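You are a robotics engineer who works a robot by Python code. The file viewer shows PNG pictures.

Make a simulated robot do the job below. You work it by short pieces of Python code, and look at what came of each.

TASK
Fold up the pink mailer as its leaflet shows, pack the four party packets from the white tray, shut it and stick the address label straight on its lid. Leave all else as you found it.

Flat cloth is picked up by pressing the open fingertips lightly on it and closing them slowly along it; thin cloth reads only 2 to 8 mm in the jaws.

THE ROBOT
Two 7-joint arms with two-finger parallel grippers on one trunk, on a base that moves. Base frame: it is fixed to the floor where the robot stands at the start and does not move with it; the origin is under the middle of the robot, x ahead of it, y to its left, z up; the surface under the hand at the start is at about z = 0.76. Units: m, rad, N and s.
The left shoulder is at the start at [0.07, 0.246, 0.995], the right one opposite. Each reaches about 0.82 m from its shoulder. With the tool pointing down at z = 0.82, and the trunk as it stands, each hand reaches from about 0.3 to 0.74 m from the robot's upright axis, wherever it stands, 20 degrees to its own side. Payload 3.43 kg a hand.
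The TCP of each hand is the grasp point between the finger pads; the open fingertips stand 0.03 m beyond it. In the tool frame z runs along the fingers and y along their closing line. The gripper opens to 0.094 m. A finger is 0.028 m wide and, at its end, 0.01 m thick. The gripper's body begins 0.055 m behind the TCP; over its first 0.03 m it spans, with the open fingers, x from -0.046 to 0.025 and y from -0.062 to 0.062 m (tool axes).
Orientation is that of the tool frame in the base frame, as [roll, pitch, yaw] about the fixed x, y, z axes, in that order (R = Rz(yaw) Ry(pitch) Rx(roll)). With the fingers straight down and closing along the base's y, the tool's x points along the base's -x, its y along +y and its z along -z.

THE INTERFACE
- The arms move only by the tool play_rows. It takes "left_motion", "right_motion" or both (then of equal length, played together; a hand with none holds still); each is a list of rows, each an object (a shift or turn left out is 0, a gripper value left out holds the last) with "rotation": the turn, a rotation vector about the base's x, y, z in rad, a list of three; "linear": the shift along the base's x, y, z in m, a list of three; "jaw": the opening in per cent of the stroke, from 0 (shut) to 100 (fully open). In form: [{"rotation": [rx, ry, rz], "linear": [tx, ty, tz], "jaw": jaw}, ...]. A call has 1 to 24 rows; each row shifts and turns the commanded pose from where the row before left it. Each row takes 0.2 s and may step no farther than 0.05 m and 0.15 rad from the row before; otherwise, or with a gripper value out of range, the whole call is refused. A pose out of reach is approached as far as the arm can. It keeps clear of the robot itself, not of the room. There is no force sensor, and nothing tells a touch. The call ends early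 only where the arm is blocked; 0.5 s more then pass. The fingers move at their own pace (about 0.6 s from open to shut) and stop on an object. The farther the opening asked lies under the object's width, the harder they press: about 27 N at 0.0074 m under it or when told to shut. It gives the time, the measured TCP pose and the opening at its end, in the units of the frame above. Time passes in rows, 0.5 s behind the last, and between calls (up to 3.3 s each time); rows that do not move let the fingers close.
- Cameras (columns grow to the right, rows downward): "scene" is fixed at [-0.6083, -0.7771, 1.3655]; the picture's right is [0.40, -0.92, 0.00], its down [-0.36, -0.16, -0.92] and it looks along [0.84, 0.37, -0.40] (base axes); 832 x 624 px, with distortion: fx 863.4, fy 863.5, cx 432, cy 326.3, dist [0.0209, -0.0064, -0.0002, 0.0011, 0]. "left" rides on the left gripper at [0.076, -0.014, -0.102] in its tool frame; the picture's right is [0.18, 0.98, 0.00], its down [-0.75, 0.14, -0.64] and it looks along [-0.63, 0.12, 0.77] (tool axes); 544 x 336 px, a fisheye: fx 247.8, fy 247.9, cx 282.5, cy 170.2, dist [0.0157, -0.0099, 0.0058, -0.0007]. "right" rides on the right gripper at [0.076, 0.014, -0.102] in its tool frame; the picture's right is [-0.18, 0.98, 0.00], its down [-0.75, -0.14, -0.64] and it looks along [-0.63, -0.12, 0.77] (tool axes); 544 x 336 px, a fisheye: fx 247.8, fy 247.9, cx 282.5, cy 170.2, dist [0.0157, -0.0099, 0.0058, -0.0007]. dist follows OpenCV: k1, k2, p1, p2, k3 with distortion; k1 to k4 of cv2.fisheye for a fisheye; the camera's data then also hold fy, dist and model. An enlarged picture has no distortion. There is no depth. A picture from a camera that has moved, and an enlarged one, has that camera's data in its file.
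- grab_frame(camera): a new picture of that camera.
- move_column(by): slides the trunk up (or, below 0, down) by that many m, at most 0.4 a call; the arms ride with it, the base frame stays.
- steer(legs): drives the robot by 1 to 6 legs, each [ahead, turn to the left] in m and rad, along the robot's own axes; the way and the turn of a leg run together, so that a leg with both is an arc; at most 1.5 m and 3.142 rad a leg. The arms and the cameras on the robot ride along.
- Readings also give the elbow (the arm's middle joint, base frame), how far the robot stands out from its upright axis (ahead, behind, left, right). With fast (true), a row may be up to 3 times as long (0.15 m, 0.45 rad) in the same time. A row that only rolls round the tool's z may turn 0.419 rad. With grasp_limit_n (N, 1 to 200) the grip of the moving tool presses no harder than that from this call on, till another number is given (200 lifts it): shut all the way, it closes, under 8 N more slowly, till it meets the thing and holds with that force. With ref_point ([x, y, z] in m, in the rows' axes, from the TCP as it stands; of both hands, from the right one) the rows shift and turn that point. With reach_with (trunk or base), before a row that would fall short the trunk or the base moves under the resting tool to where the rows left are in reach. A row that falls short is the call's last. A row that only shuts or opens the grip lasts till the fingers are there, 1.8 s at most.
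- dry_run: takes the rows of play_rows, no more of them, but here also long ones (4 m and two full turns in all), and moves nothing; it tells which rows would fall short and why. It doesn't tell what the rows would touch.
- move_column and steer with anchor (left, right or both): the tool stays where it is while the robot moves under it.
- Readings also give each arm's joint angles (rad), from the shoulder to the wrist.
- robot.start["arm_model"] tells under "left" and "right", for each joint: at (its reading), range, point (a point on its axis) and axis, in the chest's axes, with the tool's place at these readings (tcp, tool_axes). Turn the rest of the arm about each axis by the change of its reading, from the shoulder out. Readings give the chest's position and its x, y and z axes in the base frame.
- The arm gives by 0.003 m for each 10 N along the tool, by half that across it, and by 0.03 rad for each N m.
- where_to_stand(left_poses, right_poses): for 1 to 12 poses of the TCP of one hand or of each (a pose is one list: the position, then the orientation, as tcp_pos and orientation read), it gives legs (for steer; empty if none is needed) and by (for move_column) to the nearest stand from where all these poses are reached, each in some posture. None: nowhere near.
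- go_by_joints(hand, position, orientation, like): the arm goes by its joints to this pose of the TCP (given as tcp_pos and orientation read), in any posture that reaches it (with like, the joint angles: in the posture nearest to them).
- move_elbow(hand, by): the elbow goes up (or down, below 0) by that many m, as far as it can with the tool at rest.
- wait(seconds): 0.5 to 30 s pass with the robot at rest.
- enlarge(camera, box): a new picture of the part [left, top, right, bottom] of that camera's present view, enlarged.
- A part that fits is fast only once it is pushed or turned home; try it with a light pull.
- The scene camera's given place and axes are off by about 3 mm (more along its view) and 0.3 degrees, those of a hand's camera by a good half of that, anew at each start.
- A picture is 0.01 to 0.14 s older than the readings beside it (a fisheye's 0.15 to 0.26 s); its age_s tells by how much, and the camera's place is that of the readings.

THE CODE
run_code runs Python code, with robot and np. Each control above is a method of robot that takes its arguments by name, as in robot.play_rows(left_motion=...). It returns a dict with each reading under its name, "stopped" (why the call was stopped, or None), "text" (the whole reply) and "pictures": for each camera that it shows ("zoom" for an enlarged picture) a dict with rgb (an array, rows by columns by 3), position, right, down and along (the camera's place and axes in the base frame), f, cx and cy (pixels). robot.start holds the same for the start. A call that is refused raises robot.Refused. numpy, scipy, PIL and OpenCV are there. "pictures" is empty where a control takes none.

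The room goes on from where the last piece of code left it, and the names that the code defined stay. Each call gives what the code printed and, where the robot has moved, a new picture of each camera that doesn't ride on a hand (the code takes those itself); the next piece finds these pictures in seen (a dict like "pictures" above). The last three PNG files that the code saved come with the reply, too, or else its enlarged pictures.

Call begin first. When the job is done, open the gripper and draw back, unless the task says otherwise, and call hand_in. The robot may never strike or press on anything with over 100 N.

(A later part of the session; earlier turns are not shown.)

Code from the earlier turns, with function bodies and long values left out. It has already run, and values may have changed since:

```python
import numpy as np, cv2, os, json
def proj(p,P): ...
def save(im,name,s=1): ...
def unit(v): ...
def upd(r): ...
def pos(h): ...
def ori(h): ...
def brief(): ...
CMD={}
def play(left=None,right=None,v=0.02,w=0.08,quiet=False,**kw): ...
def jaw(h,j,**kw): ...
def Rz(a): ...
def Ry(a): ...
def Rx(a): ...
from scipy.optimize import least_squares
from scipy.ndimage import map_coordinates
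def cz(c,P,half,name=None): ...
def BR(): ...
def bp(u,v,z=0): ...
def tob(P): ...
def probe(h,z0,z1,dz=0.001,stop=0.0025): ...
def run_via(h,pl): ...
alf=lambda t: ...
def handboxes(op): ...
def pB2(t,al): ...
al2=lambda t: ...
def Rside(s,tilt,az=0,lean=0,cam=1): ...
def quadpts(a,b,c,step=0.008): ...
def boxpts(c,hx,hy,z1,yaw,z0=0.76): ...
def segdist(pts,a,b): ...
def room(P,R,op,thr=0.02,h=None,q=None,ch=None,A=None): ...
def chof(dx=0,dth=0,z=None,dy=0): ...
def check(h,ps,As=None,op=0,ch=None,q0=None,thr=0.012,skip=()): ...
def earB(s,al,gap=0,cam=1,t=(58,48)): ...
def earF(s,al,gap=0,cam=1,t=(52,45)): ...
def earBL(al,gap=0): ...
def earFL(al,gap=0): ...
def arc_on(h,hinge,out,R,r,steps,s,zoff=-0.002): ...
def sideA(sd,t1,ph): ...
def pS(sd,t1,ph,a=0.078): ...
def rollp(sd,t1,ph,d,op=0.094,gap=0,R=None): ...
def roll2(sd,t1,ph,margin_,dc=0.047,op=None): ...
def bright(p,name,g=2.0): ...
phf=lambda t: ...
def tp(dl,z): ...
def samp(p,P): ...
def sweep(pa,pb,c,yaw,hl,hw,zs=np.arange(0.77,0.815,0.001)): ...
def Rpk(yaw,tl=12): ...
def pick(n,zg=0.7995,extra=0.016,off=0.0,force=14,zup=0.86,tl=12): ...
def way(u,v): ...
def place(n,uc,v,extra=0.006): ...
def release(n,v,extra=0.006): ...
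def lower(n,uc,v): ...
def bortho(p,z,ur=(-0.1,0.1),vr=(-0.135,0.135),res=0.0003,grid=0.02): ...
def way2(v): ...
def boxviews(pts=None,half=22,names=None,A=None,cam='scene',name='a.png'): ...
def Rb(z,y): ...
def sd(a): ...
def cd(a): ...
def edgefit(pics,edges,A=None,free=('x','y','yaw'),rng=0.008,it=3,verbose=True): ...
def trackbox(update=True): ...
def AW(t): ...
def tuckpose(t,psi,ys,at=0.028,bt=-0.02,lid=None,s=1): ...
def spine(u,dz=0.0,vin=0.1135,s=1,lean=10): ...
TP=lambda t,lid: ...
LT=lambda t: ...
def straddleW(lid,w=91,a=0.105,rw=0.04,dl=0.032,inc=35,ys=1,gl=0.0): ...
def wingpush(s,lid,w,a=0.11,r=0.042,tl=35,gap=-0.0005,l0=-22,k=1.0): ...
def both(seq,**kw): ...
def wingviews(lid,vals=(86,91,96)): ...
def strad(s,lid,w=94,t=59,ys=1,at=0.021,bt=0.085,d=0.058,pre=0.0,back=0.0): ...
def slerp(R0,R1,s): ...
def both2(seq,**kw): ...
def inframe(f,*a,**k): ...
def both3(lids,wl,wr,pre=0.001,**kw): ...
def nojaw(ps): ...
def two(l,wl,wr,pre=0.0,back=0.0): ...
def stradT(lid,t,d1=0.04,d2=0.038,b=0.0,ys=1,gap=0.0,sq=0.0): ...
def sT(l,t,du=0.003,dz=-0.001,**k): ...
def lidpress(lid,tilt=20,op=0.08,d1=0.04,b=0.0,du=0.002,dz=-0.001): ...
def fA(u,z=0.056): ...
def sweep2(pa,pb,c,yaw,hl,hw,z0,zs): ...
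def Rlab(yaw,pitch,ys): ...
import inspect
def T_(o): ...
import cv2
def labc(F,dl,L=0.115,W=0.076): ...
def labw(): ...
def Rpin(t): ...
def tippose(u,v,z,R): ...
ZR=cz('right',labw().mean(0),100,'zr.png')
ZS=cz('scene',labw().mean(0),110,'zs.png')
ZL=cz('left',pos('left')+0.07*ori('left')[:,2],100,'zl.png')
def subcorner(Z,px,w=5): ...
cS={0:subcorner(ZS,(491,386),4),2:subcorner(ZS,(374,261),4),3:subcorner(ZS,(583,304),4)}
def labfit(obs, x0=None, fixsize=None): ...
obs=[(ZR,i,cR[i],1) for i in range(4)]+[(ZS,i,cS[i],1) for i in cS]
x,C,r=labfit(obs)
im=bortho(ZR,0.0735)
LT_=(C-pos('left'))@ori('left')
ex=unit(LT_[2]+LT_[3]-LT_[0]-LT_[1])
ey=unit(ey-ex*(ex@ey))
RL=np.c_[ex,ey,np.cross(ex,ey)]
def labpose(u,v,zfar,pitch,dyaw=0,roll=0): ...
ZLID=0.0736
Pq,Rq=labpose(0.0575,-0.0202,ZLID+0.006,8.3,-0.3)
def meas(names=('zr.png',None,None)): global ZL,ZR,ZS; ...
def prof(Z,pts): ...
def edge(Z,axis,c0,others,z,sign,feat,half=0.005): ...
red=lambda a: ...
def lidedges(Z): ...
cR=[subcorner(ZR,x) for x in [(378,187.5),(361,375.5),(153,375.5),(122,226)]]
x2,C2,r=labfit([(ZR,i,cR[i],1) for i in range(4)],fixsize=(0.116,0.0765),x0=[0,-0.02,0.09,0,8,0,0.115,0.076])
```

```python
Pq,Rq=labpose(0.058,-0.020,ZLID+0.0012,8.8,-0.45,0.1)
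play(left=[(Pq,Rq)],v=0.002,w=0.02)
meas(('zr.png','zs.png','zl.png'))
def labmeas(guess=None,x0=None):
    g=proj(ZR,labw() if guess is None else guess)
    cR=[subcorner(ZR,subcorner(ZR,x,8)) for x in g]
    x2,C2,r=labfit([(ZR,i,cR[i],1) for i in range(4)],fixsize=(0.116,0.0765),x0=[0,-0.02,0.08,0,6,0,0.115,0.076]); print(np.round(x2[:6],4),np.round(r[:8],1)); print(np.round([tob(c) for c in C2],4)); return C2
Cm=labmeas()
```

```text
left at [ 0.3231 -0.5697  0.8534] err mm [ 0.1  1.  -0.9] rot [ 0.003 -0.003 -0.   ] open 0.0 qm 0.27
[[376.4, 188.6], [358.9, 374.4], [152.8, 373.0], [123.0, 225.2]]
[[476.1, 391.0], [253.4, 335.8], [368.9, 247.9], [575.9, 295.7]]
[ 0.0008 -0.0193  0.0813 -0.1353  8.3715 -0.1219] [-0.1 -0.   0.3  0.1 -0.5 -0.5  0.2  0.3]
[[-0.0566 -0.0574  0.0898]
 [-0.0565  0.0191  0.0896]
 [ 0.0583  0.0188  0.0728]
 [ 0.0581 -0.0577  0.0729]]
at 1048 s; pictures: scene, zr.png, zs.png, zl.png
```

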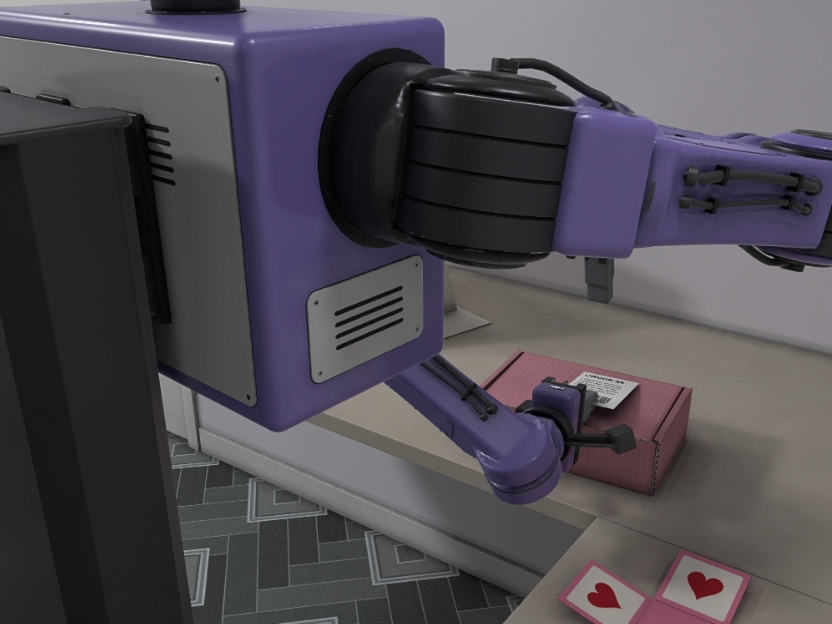

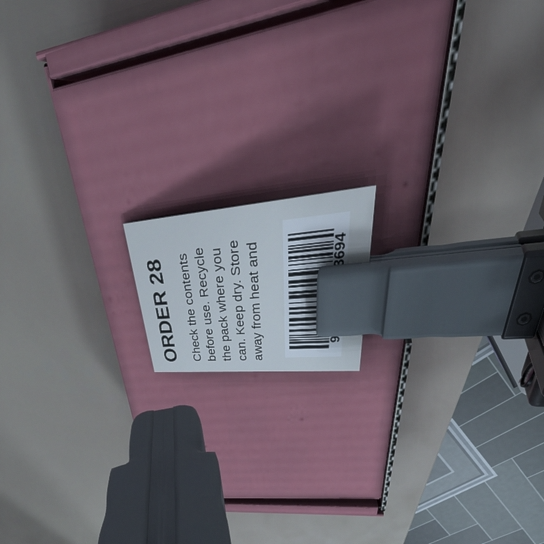

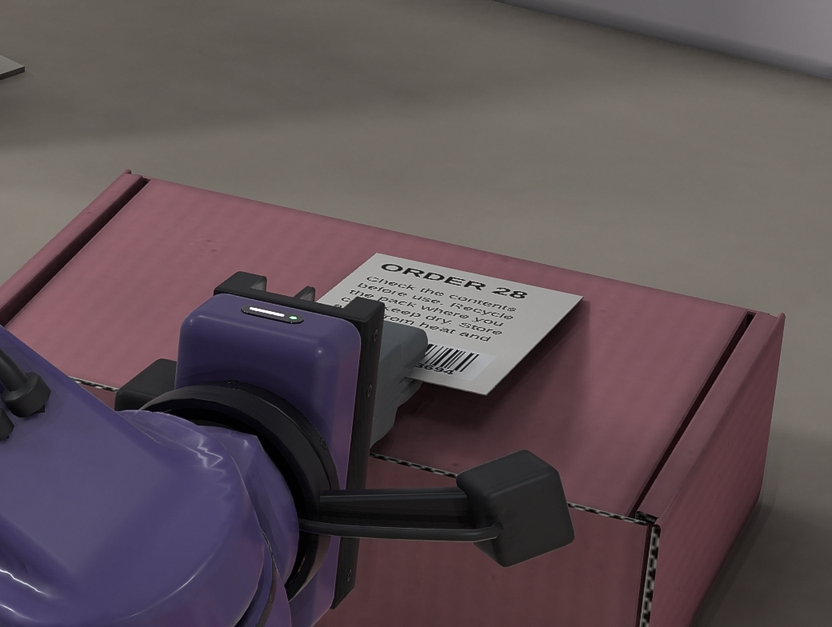

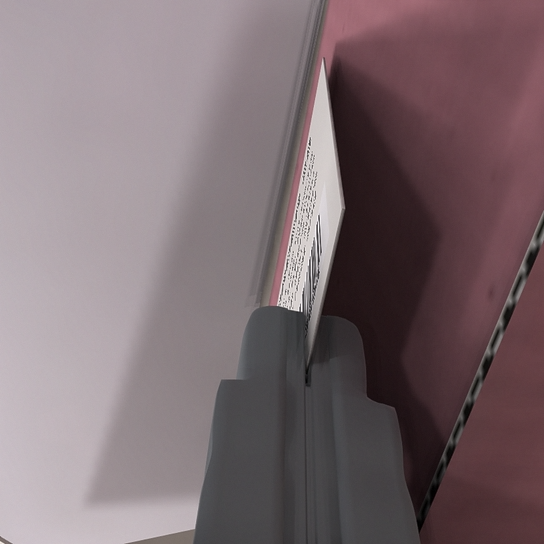

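```python
Pq,Rq=labpose(0.058,-0.0197,ZLID-0.0006,9.4,-0.5,0.1)
play(left=[(Pq,Rq)],v=0.002,w=0.02)
meas((None,None,'zl0.png')); Cm=labmeas()
up=-Rq[:,1]
play(left=[(Pq+0.0022*up,Rq,5.5)],v=0.003)
robot.wait(seconds=0.6); upd(robot.play_rows(left_motion=[{}])); brief('left') if 'h' in inspect.signature(brief).parameters else None
meas(('zr.png',None,'zl.png')); Cm=labmeas(Cm)
```

```text
left at [ 0.3237 -0.5699  0.8542] err mm [0.4 0.4 0.4] rot [ 0.002 -0.007  0.002] open 0.0 qm 0.28
[[377.9, 188.2], [360.9, 374.5], [155.0, 372.5], [124.9, 224.7]]
[[477.3, 388.1], [254.5, 333.3], [369.4, 247.7], [576.4, 295.3]]
[ 0.0008 -0.0195  0.0808 -0.0775  8.5414  0.2935] [-0.1 -0.   0.3  0.1 -0.5 -0.4  0.2  0.3]
[[-0.0567 -0.0577  0.0892]
 [-0.0565  0.0188  0.0896]
 [ 0.0582  0.0187  0.0724]
 [ 0.058  -0.0578  0.072 ]]
left at [ 0.3245 -0.5696  0.8549] err mm [ 0.9  0.7 -1. ] rot [-0.003 -0.    -0.   ] open 0.0059 qm 0.29
[[378.6, 189.7], [362.2, 375.5], [157.1, 372.6], [126.4, 225.3]]
[[476.9, 388.4], [254.1, 335.2], [368.7, 252.6], [575.7, 298.7]]
[ 0.0008 -0.0186  0.0795 -0.1285  8.4999  1.0704] [-0.1 -0.   0.3  0.1 -0.4 -0.4  0.1  0.3]
[[-0.0568 -0.0567  0.0874]
 [-0.0564  0.0198  0.0888]
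 [ 0.0583  0.0196  0.0716]
 [ 0.058  -0.0569  0.0702]]
at 1050 s; pictures: scene, zl0.png, zr.png, zl.png
```

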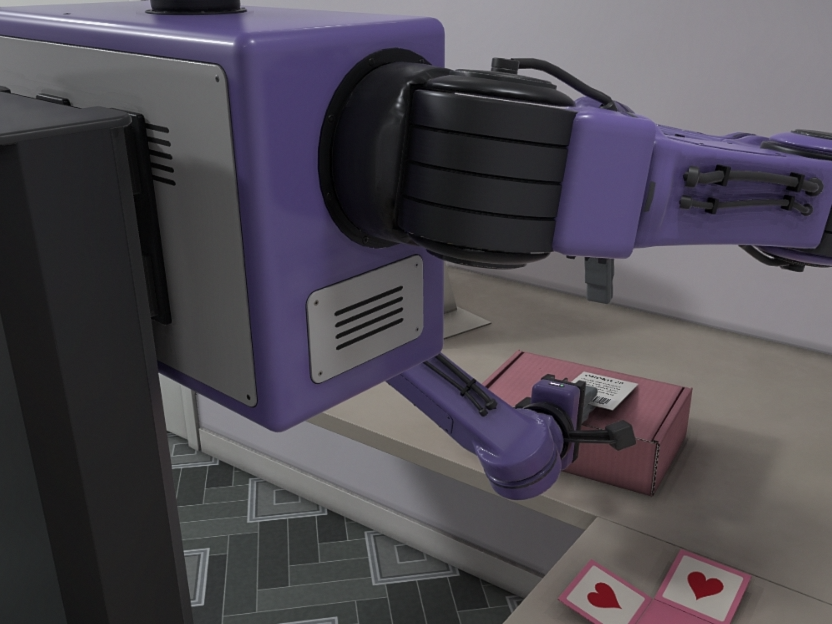

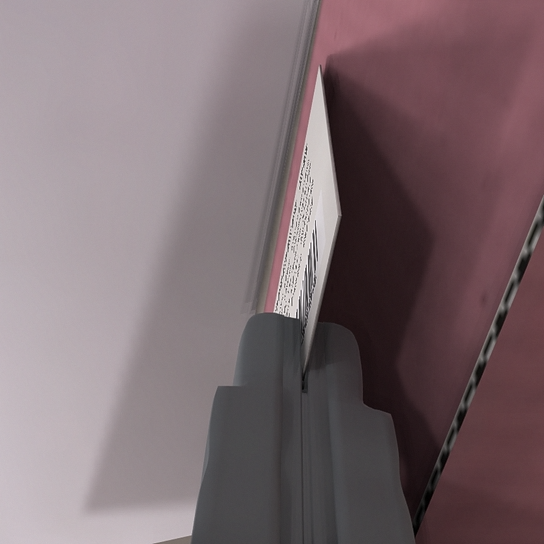

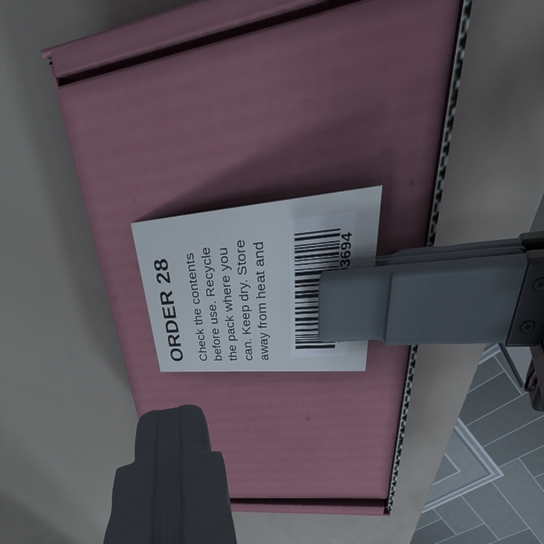

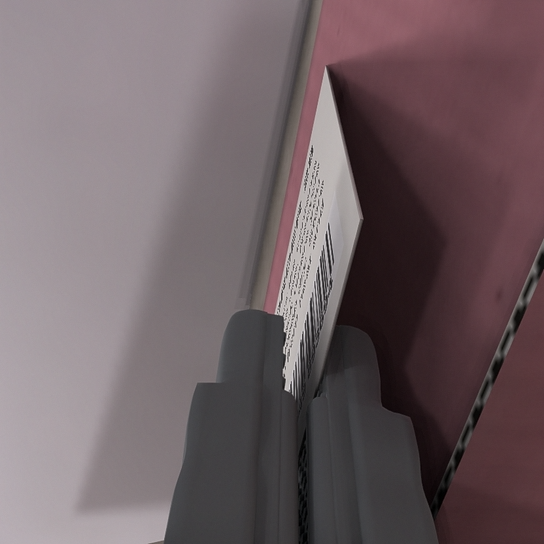

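```python
Pl0,Rl0=CMD['left']; Pl0=Pl0.copy()
ub=BR()[:,0]
play(left=[(Pl0-0.004*ub,Rl0)],v=0.004)
meas(('zr.png',None,'zl.png')); Cm=labmeas(Cm)
```

```text
left at [ 0.3207 -0.5699  0.8558] err mm [ 1.1  0.1 -0.1] rot [-0.005  0.003  0.003] open 0.0059 qm 0.29
[[377.4, 188.4], [358.4, 375.7], [151.5, 373.0], [121.9, 225.0]]
[[475.7, 387.4], [252.1, 333.9], [367.2, 250.8], [574.9, 297.1]]
[-0.0003 -0.0184  0.0792 -0.3457  8.1771  1.0391] [-0.1 -0.   0.3  0.1 -0.4 -0.4  0.1  0.3]
[[-0.058  -0.0563  0.0867]
 [-0.0574  0.0202  0.0881]
 [ 0.0575  0.0195  0.0716]
 [ 0.0568 -0.057   0.0702]]
at 1051 s; pictures: scene, zr.png, zl.png
```

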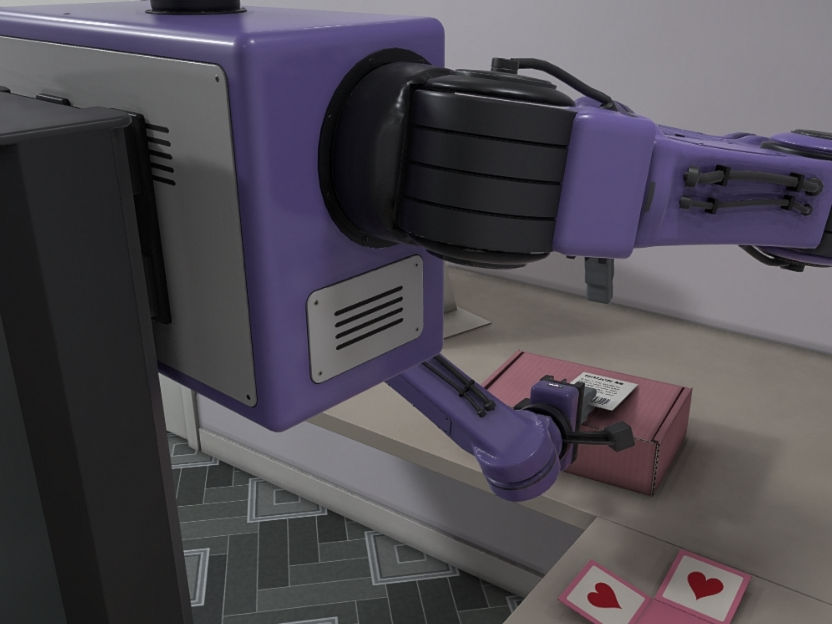

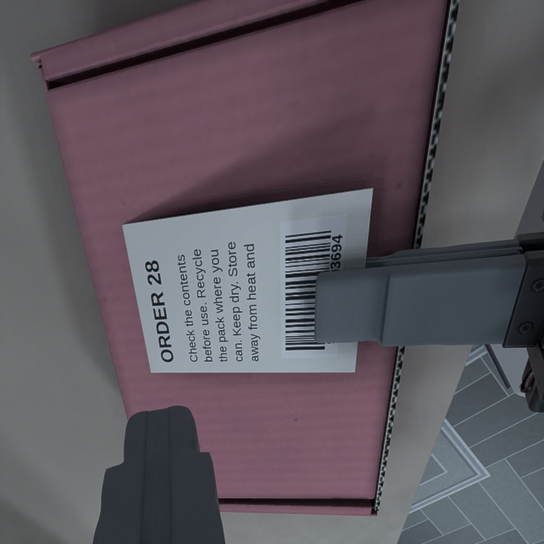

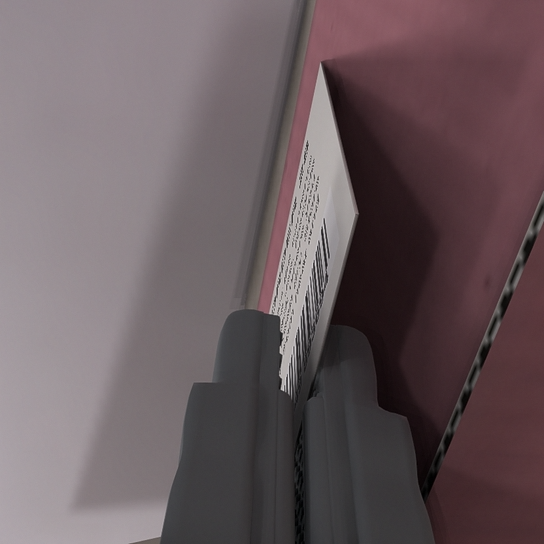

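```python
def rel():
    e=dict(back=edge(ZR,'u',0.079,np.linspace(-0.1,0.04,25),0.0732,-1,red),
     front=edge(ZR,'u',-0.077,np.r_[np.linspace(-0.09,-0.055,12),np.linspace(0.04,0.1,12)],0.0715,1,red),
     right=edge(ZR,'v',-0.112,np.linspace(-0.03,0.07,20),0.073,1,red))
    B=np.array([tob(c) for c in Cm]); d=(B[2]+B[3]-B[0]-B[1]); yaw=np.degrees(np.arctan2(d[1],d[0]))
    print('far edge to back edge mm',round((e['back'][0]-B[2:,0].mean())*1000,2),'right edge to lid right',round((B[[0,3],1].mean()-e['right'][0])*1000,2),'rel yaw',round(yaw-(e['back'][1]+e['front'][1])/2,2),'lid back',round(e['back'][0]*1000,2))
rel()
play(left=[(Pl0-0.009*ub,Rl0)],v=0.004)
meas(('zr.png',None,'zl.png')); Cm=labmeas(Cm); rel()
```

```text
far edge to back edge mm 22.38 right edge to lid right 53.71 rel yaw 0.0 lid back 79.51
left at [ 0.316  -0.5686  0.8556] err mm [ 1.4  0.9 -0.3] rot [-0.003  0.001 -0.   ] open 0.0059 qm 0.29
[[375.0, 192.2], [352.8, 378.4], [145.4, 375.2], [118.0, 227.9]]
[[475.6, 390.3], [252.0, 335.8], [368.9, 251.5], [576.7, 298.8]]
[-0.0021 -0.0186  0.0793 -0.4234  8.2825  1.0655] [-0.2  0.   0.5  0.1 -0.5 -0.4  0.2  0.2]
[[-0.0599 -0.0564  0.087 ]
 [-0.0592  0.02    0.0884]
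 [ 0.0556  0.0192  0.0717]
 [ 0.0549 -0.0573  0.0703]]
far edge to back edge mm 24.31 right edge to lid right 53.25 rel yaw -0.05 lid back 79.55
at 1052 s; pictures: scene, zr.png, zl.png
```

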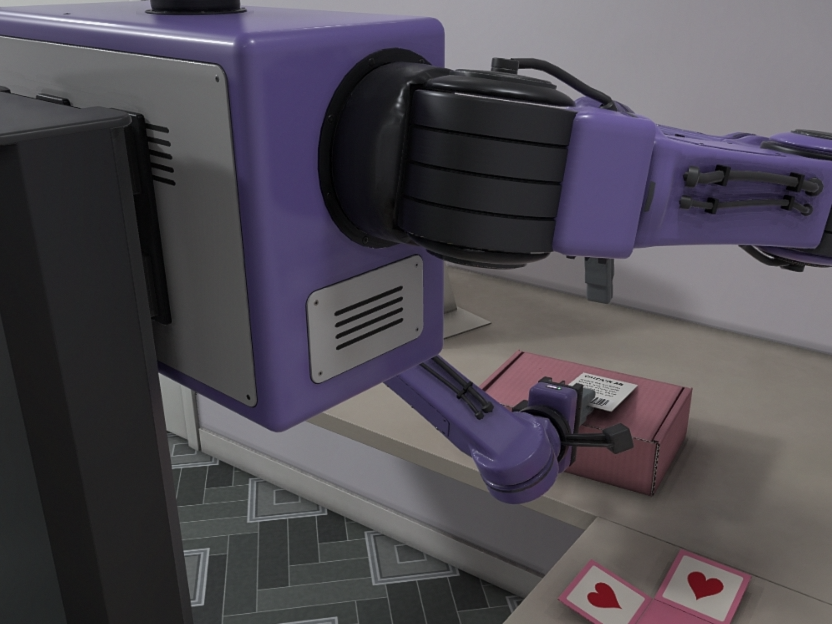

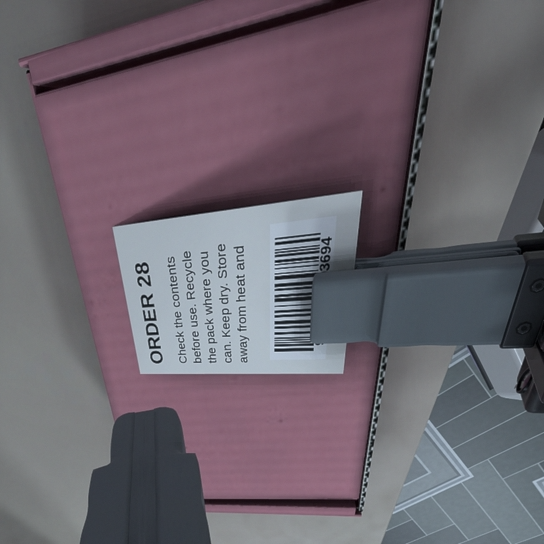

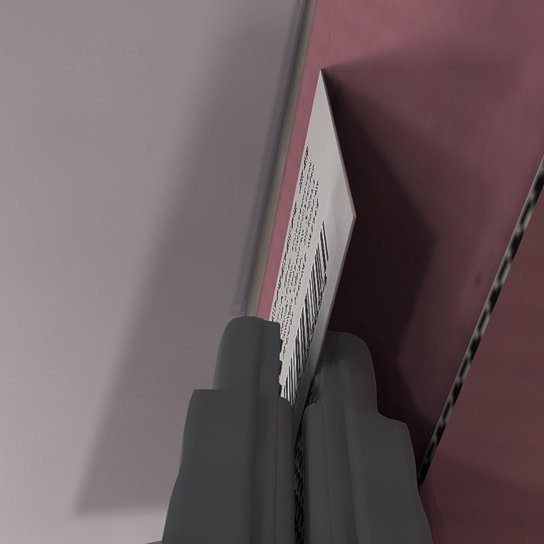

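```python
play(left=[(Pl0-0.018*ub,Rl0)],v=0.02)
meas(('zr.png',None,'zl.png')); Cm=labmeas(Cm-0.002*ub); rel()
print('tips u',tob(pos('left')+0.03*ori('left')[:,2]))
```

```text
left at [ 0.306  -0.5684  0.8554] err mm [ 0.3  0.4 -0.5] rot [-0.004 -0.003  0.003] open 0.0059 qm 0.28
[[370.2, 193.4], [342.8, 379.0], [134.0, 377.1], [109.8, 231.1]]
[[475.4, 389.2], [250.0, 334.3], [367.8, 246.9], [577.1, 294.3]]
[-0.0047 -0.0187  0.0789 -0.7474  7.7987  1.0915] [-0.1 -0.   0.4  0.1 -0.5 -0.4  0.1  0.3]
[[-0.0628 -0.0562  0.0861]
 [-0.0616  0.0203  0.0875]
 [ 0.0533  0.0188  0.0718]
 [ 0.0521 -0.0577  0.0703]]
far edge to back edge mm 26.62 right edge to lid right 53.39 rel yaw -0.44 lid back 79.33
tips u [-0.0545 -0.0177  0.0896]
at 1053 s; pictures: scene, zr.png, zl.png
```

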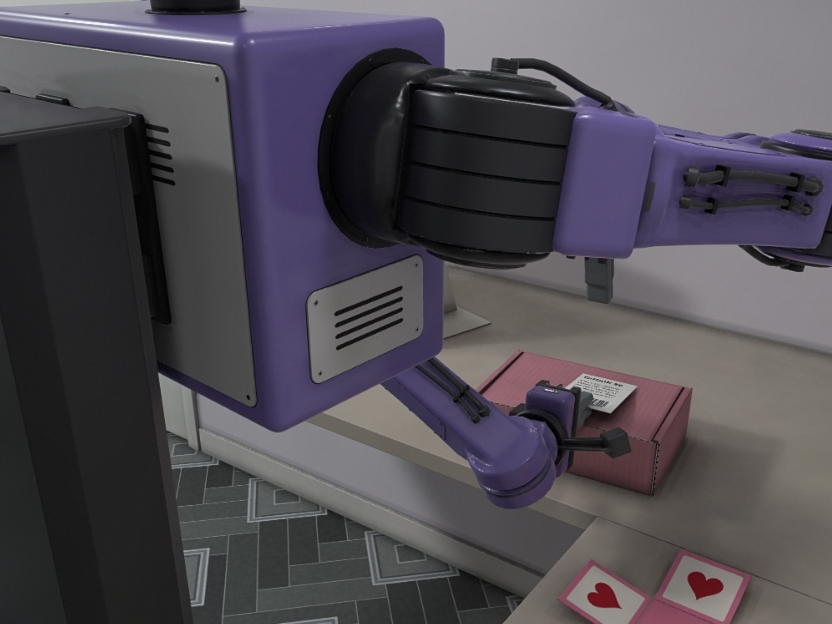

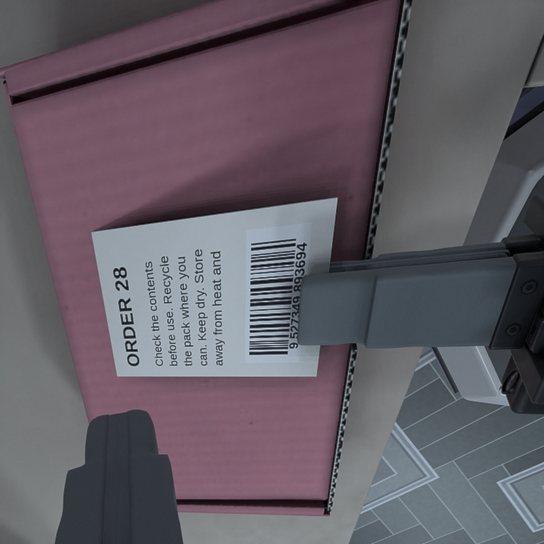

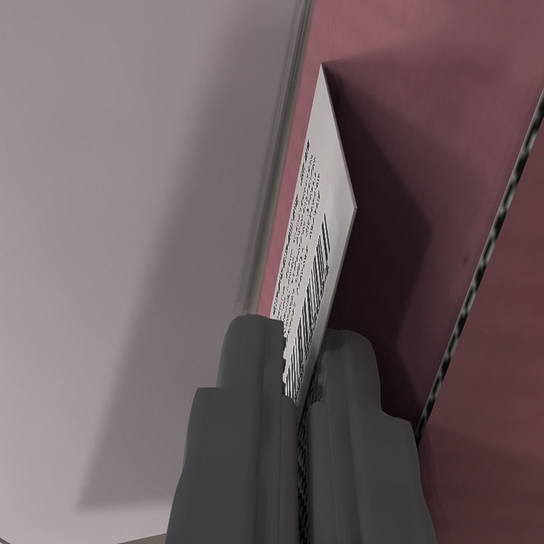

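```python
jaw('left',0); upd(robot.play_rows(left_motion=[{}]))
meas(('zr.png',None,'zl.png')); Cm=labmeas(Cm+[0,0,0.002]); rel()
print('tips u',tob(pos('left')+0.03*ori('left')[:,2]))
```

```text
left open 0.0002 None
[[370.7, 192.9], [343.2, 378.6], [134.3, 376.8], [110.1, 230.7]]
[[475.6, 389.7], [250.2, 334.8], [368.0, 247.3], [577.3, 294.8]]
[-0.005  -0.0188  0.0804 -0.8778  8.665  -0.1229] [-0.1 -0.   0.3  0.1 -0.5 -0.4  0.2  0.3]
[[-0.0629 -0.0561  0.0893]
 [-0.0618  0.0204  0.0891]
 [ 0.0529  0.0186  0.0716]
 [ 0.0517 -0.0579  0.0718]]
far edge to back edge mm 27.16 right edge to lid right 53.35 rel yaw -0.58 lid back 79.46
tips u [-0.0545 -0.0178  0.0895]
at 1054 s; pictures: scene, zr.png, zl.png
```

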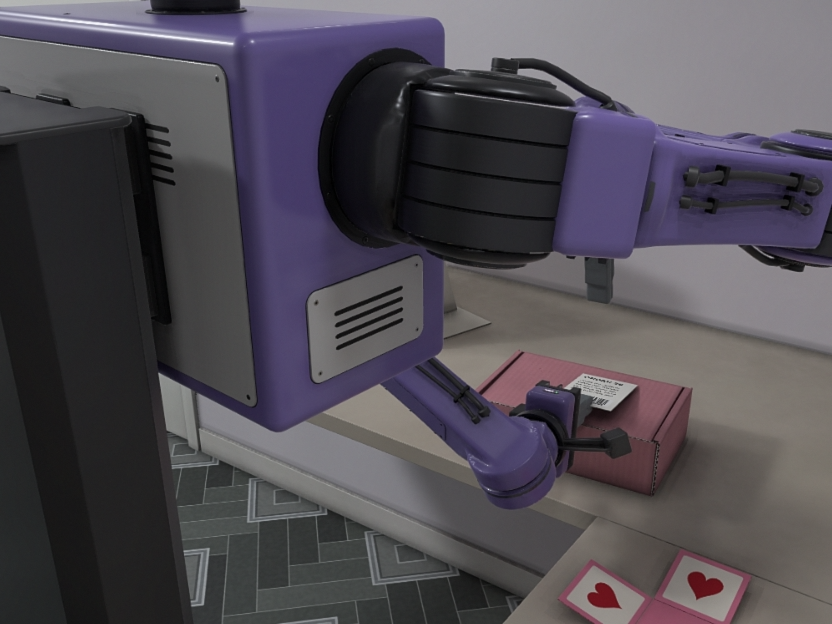

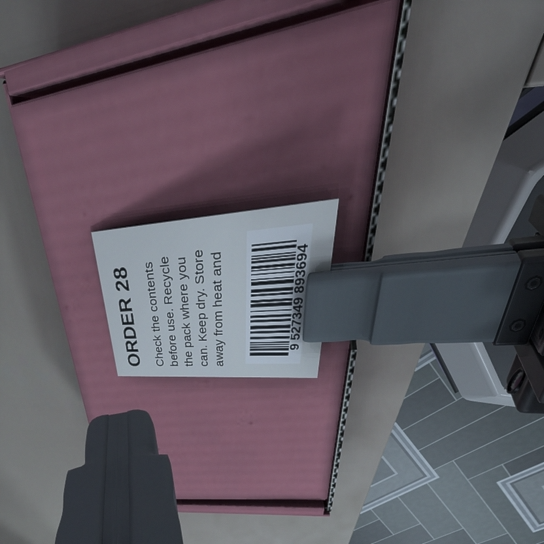

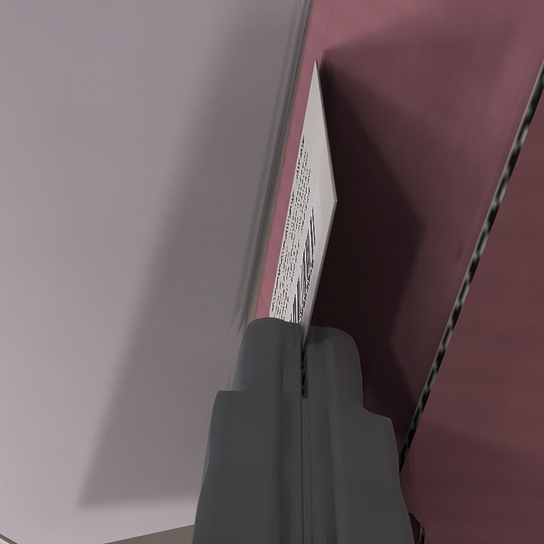

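```python
P,R=CMD['left']; c=Cm.mean(0)
def turn_about(P,R,c,dyaw,shift): return c+Rz(dyaw)@(P-c)+shift, Rz(dyaw)@R
P2,R2=turn_about(P,R,c,0.8,0.0083*ub)
play(left=[(P+[0,0,0.002],R),(P2+[0,0,0.002],R2),(P2,R2)],v=0.003,w=0.02)
meas(('zr.png',None,'zl.png')); Cm=labmeas(Cm+0.008*ub); rel()
print('tips u',tob(pos('left')+0.03*ori('left')[:,2]))
```

```text
left at [ 0.3158 -0.57    0.8569] err mm [2.  0.6 1. ] rot [-0.004 -0.     0.002] open 0.0002 qm 0.27
[[374.1, 189.2], [354.6, 376.9], [146.1, 376.9], [116.4, 230.1]]
[[480.3, 386.7], [255.0, 334.1], [367.0, 248.5], [575.9, 294.1]]
[ 0.0028 -0.0189  0.0818 -0.0532  9.0349 -0.1365] [-0.2  0.   0.4  0.1 -0.5 -0.4  0.2  0.2]
[[-0.0545 -0.0571  0.091 ]
 [-0.0544  0.0194  0.0908]
 [ 0.0601  0.0193  0.0726]
 [ 0.0601 -0.0572  0.0728]]
far edge to back edge mm 19.28 right edge to lid right 53.02 rel yaw 0.28 lid back 79.39
tips u [-0.0446 -0.0181  0.091 ]
at 1055 s; pictures: scene, zr.png, zl.png
```

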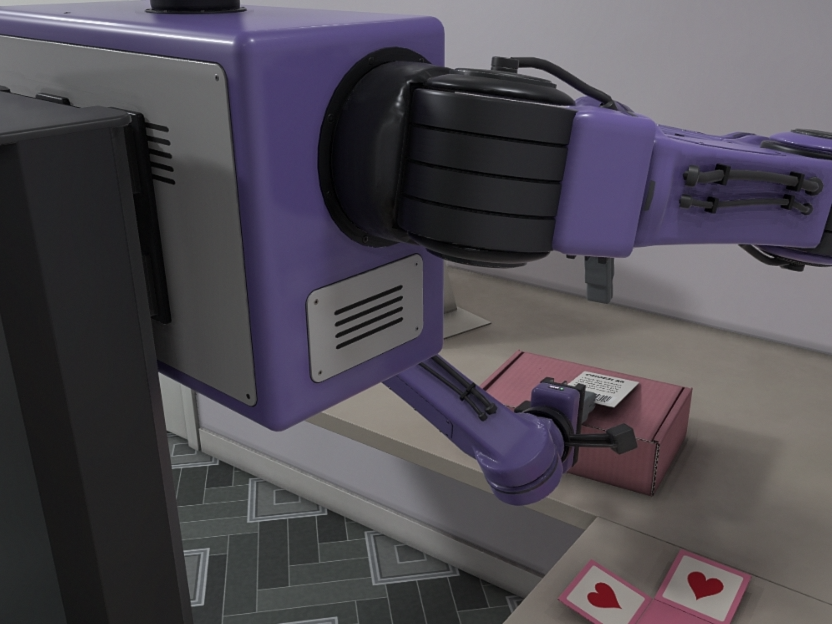

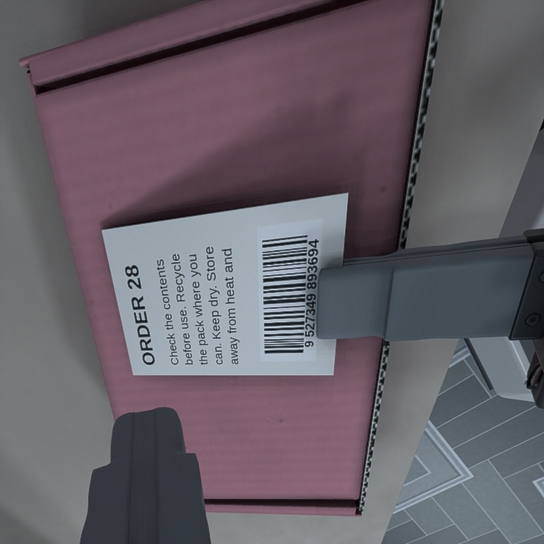

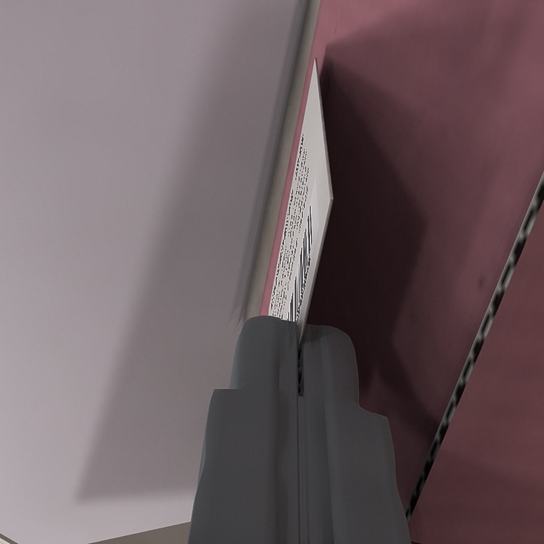

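```python
play(left=[(P2,R2,5.5)]); upd(robot.play_rows(left_motion=[{},{}]))
meas((None,None,None)); Cm=labmeas(Cm); rel()
play(left=[(P2-0.02*ub,R2)],v=0.01)
meas(('zr.png','zs.png','zl.png'))
g=np.array([bp(*tob(c)[:2],0.0715) for c in Cm])-0.002*ub
Cm=labmeas(g); rel()
```

```text
left at [ 0.3141 -0.5704  0.8564] err mm [0.3 0.2 0.5] rot [-0.004 -0.     0.002] open 0.0059 qm 0.27
[[375.2, 187.2], [354.8, 375.7], [145.7, 375.9], [116.5, 228.7]]
[[480.3, 390.6], [254.7, 337.8], [366.9, 251.7], [576.0, 297.5]]
[ 0.0027 -0.0189  0.0789 -0.2893  7.7895  1.085 ] [-0.1 -0.   0.4  0.1 -0.5 -0.4  0.1  0.3]
[[-0.0551 -0.0568  0.0861]
 [-0.0545  0.0196  0.0875]
 [ 0.0604  0.0191  0.0718]
 [ 0.0599 -0.0574  0.0703]]
far edge to back edge mm 19.18 right edge to lid right 53.11 rel yaw 0.01 lid back 79.34
left at [ 0.2943 -0.5691  0.8549] err mm [ 0.4 -0.2 -1. ] rot [-0.004 -0.     0.002] open 0.0059 qm 0.27
[[366.6, 192.6], [334.5, 377.6], [124.9, 378.7], [103.5, 235.3]]
[[476.6, 391.9], [248.2, 337.3], [363.8, 247.5], [575.3, 294.6]]
[ 0.0013 -0.0172  0.065  -0.8383 -1.1433  3.214 ] [-2.   1.9  3.5 -0.4 -0.2 -0.3 -0.8 -1.5]
[[-0.0572 -0.0545  0.0617]
 [-0.0562  0.0218  0.066 ]
 [ 0.0598  0.0202  0.0683]
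 [ 0.0587 -0.0562  0.064 ]]
far edge to back edge mm 20.32 right edge to lid right 55.05 rel yaw -0.63 lid back 79.57
at 1057 s; pictures: scene, zr.png, zs.png, zl.png
```

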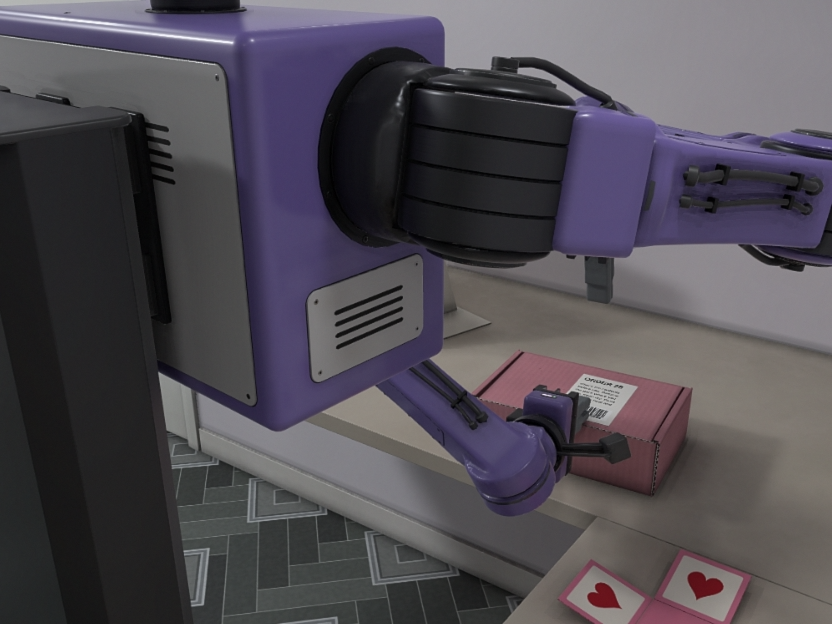

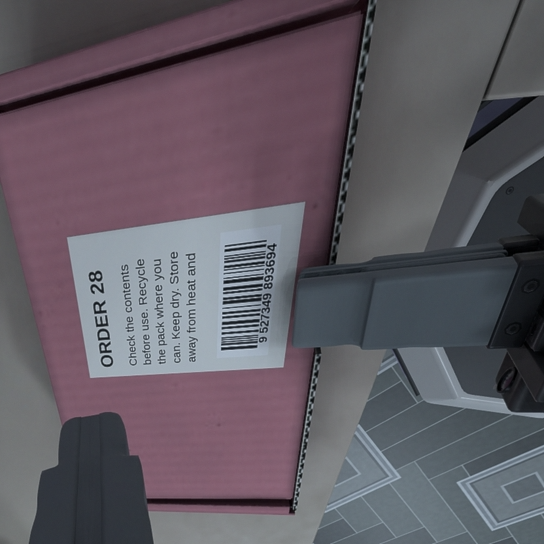

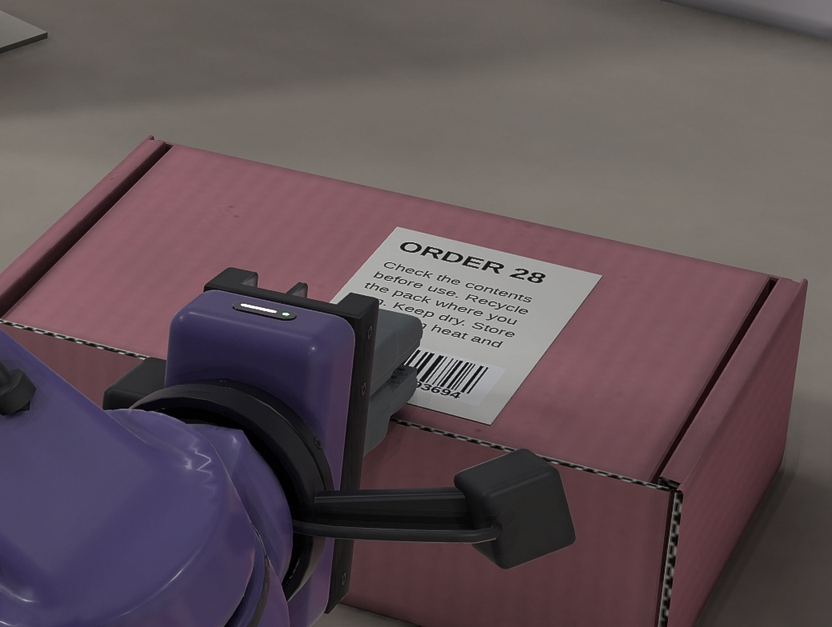

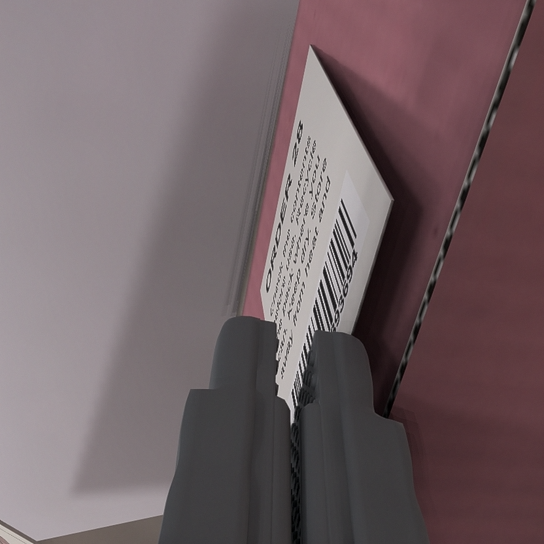

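```python
play(left=[(P2-0.045*ub+[0,0,0.015],R2),(P2-0.06*ub+[0,0,0.05],R2)],v=0.012)
ZR=cz('right',bp(0,0,0.073),125,'zr.png')
save(bortho(ZR,0.0735),'o.png',1)
ZL=cz('left',bp(0,-0.02,0.073),70,'zl.png')
g=np.array([bp(a*0.058,-0.0188+b*0.038,0.0715) for a,b in [(-1,-1),(-1,1),(1,1),(1,-1)]])
Cm=labmeas(g); rel()
```

```text
left at [ 0.2544 -0.5636  0.9055] err mm [ 0.3  1.8 -0.4] rot [-0.003 -0.     0.002] open 0.0059 qm 0.3
[-0.0009 -0.0186  0.0718  0.3028  3.5756 -5.4365] [-0.8  0.3  2.1 -0.1 -2.4 -1.2  0.9  0.7]
[[-0.0584 -0.057   0.079 ]
 [-0.0592  0.0191  0.0718]
 [ 0.0566  0.0198  0.0645]
 [ 0.0574 -0.0564  0.0718]]
far edge to back edge mm 22.4 right edge to lid right 53.66 rel yaw 0.6 lid back 79.39
at 1059 s; pictures: scene, zr.png, o.png, zl.png
```

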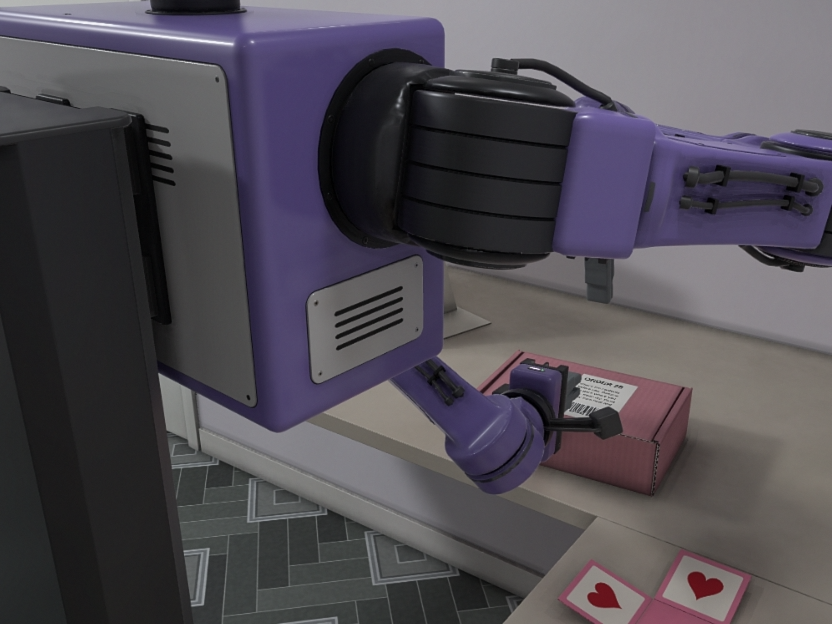

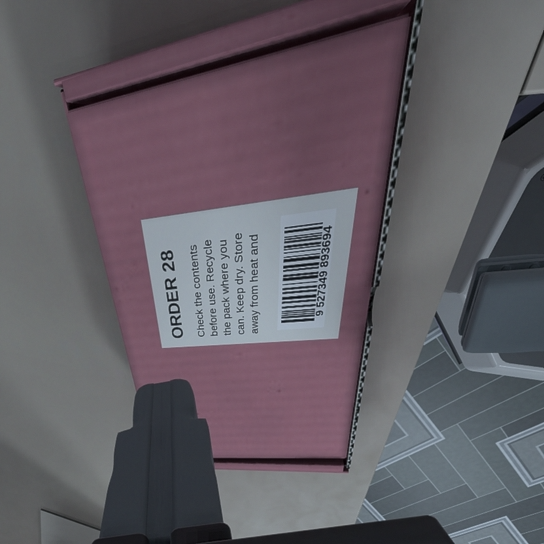

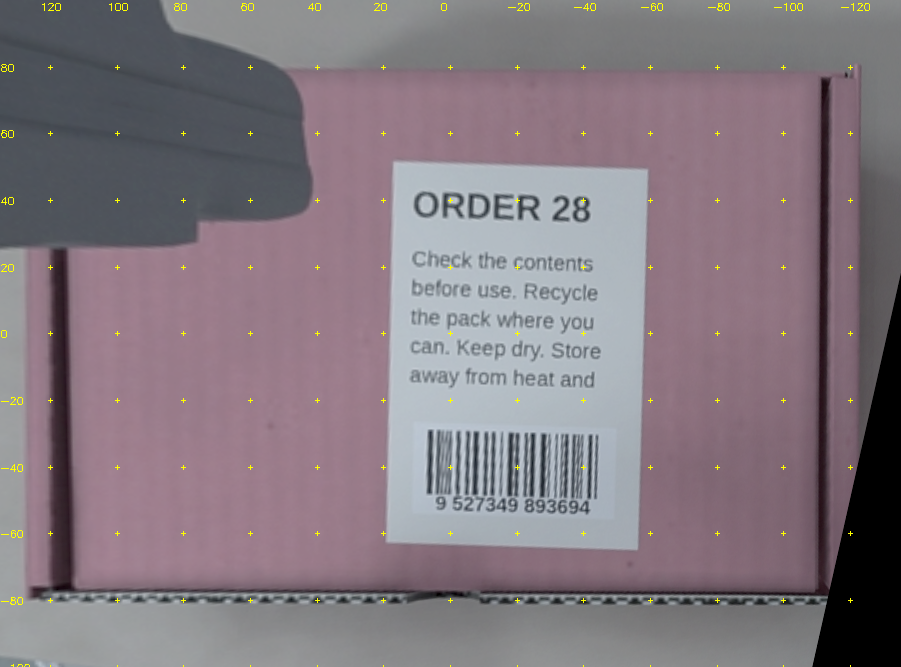

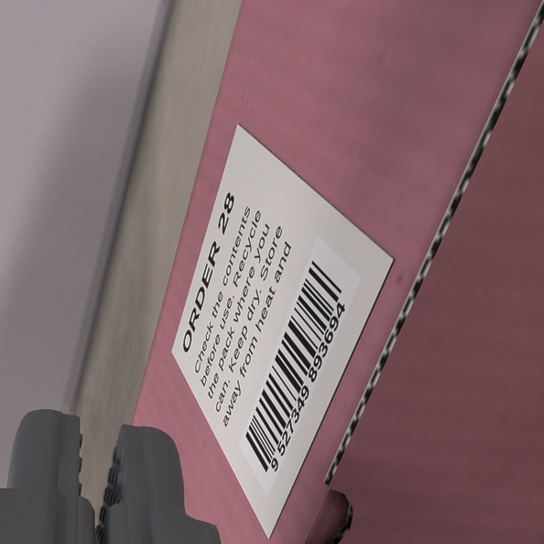

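```python
def labflat(Z,z=0.0733,c=None):
    global LC
    if c is None: c=LC
    u0,v0=c
    br=lambda a:a[:,1]
    n=edge(Z,'u',u0-0.0573,np.r_[np.linspace(v0-0.033,v0-0.02,6),np.linspace(v0+0.02,v0+0.033,6)],z,1,br,0.004)
    f=edge(Z,'u',u0+0.0573,np.linspace(v0-0.03,v0+0.03,12),z,-1,br,0.004)
    r=edge(Z,'v',v0-0.038,np.linspace(u0-0.05,u0+0.05,16),z,1,br,0.004)
    l=edge(Z,'v',v0+0.038,np.linspace(u0-0.05,u0+0.05,16),z,-1,br,0.004)
    for k,v in zip('nfrl',(n,f,r,l)): print(k,np.round([v[0]*1000,v[1],v[2]*1000],2))
LC=(-0.0065,-0.0198); labflat(ZR); e=lidedges(ZR)
PL,RLh=CMD['left']
play(left=[(PL-0.03*ub,RLh)])
Rs=Rpin(2)
def sq(u,v,z,R=None):
    R=Rs if R is None else R
    y=R[:,1]*np.sign(R[:,1]@ub)
    return bp(u,v,z)+0.047*y-0.03*R[:,2],R
w=[sq(-0.069,-0.0205,0.13),sq(-0.069,-0.0205,0.082)]
check('right',w,op=0.094)
play(right=[(*w[0],100),(*w[1],100)],v=0.015)
Za=cz('right',bp(-0.03,-0.02,0.073),110,'zr.png'); Zb=cz('left',bp(-0.066,-0.02,0.075),45,'zl.png')
```

```text
n [-63.23  -1.68   0.04]
f [51.32 -1.91  0.05]
r [-57.94  -1.54   0.04]
l [18.19 -1.06  0.06]
back [79.39 -0.26  0.08]
front [-77.88  -0.31   0.1 ]
right [-110.36   -0.59    0.2 ]
left [114.75   1.47   0.14]
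left at [ 0.2256 -0.5618  0.9063] err mm [1.4 1.  0.4] rot [-0.001 -0.003  0.003] open 0.0059 qm 0.27
0 None [-0.023 -0.02   0.162] q [ 1.28  0.4   1.59  1.4  -1.33 -1.69 -0.25] m 0.8  [] []
1 None [-0.023 -0.02   0.114] q [ 1.2   0.36  1.57  1.32 -1.43 -1.59 -0.32] m 0.76  ['F:tip:7.8', 'lid:tip:8.0', 'T:tip:8.0'] []
right at [ 0.3647 -0.5768  0.875 ] err mm [-1.9 -0.2 -0. ] rot [ 0.002 -0.002  0.003] open 0.0939 qm 0.78
at 1062 s; pictures: scene, zr.png, zl.png
```

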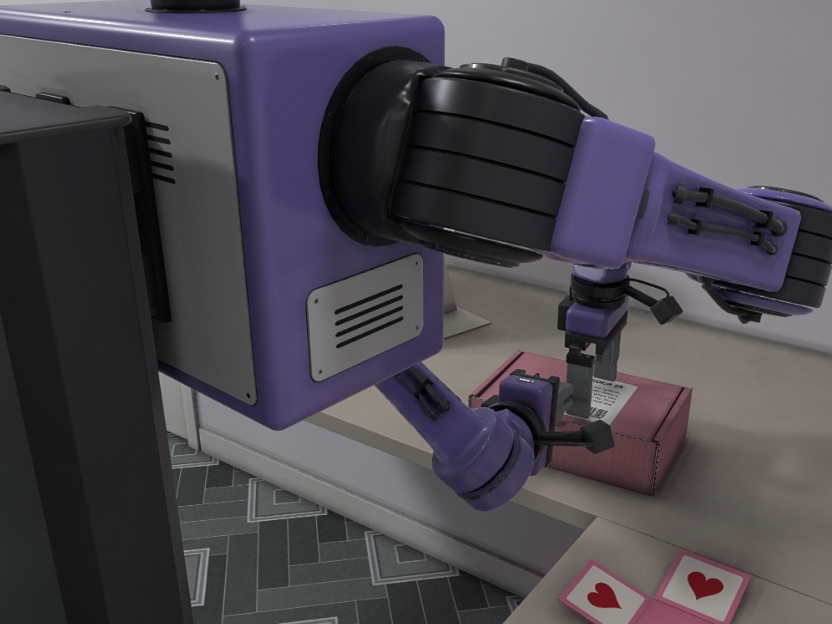

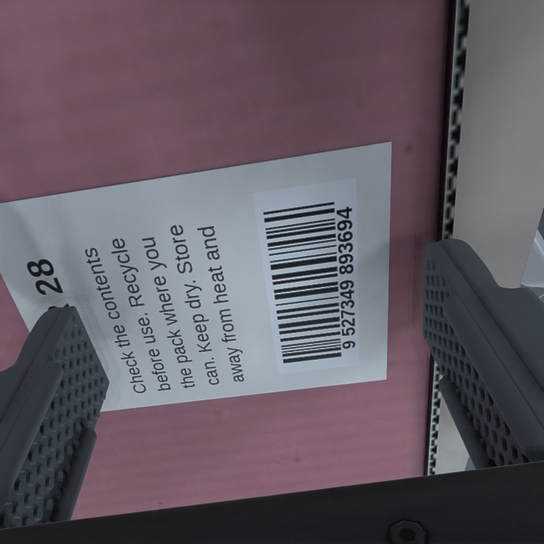

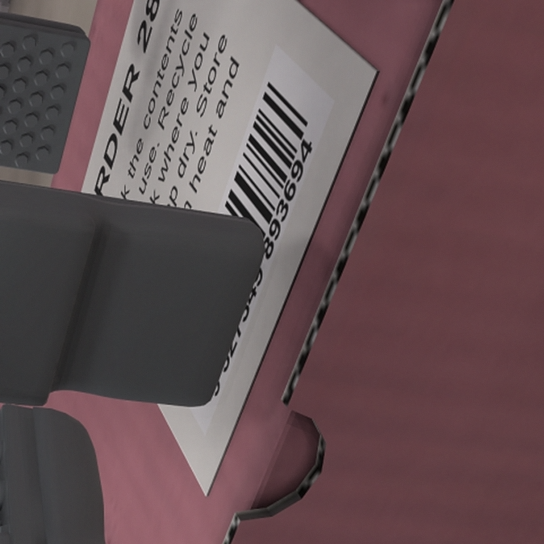

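```python
play(right=[sq(-0.0675,-0.0205,0.077)],v=0.004)
z0=CMD['right'][0][2]
lg=probe('right',z0-0.001,z0-0.007,dz=0.0007,stop=0.0012)
def padedge():
    R=ori('right'); y=R[:,1]*np.sign(R[:,1]@ub); return tob(pos('right')-0.047*y+0.03*R[:,2])
print(padedge())
Za=cz('right',bp(-0.05,-0.02,0.073),70,'zr.png'); Zb=cz('left',bp(-0.066,-0.02,0.075),45,'zl.png')
```

```text
right at [ 0.3645 -0.5763  0.8713] err mm [-3.6  0.4  1.3] rot [ 0.002 -0.005  0.   ] open 0.0939 qm 0.77
[(0.869, 0.8691), (0.8683, 0.8686), (0.8676, 0.8684), (0.8669, 0.8664), (0.8662, 0.8664), (0.8655, 0.8659), (0.8648, 0.866), (0.8641, 0.8668)]
[-0.0705 -0.0217  0.0738]
at 1067 s; pictures: scene, zr.png, zl.png
```

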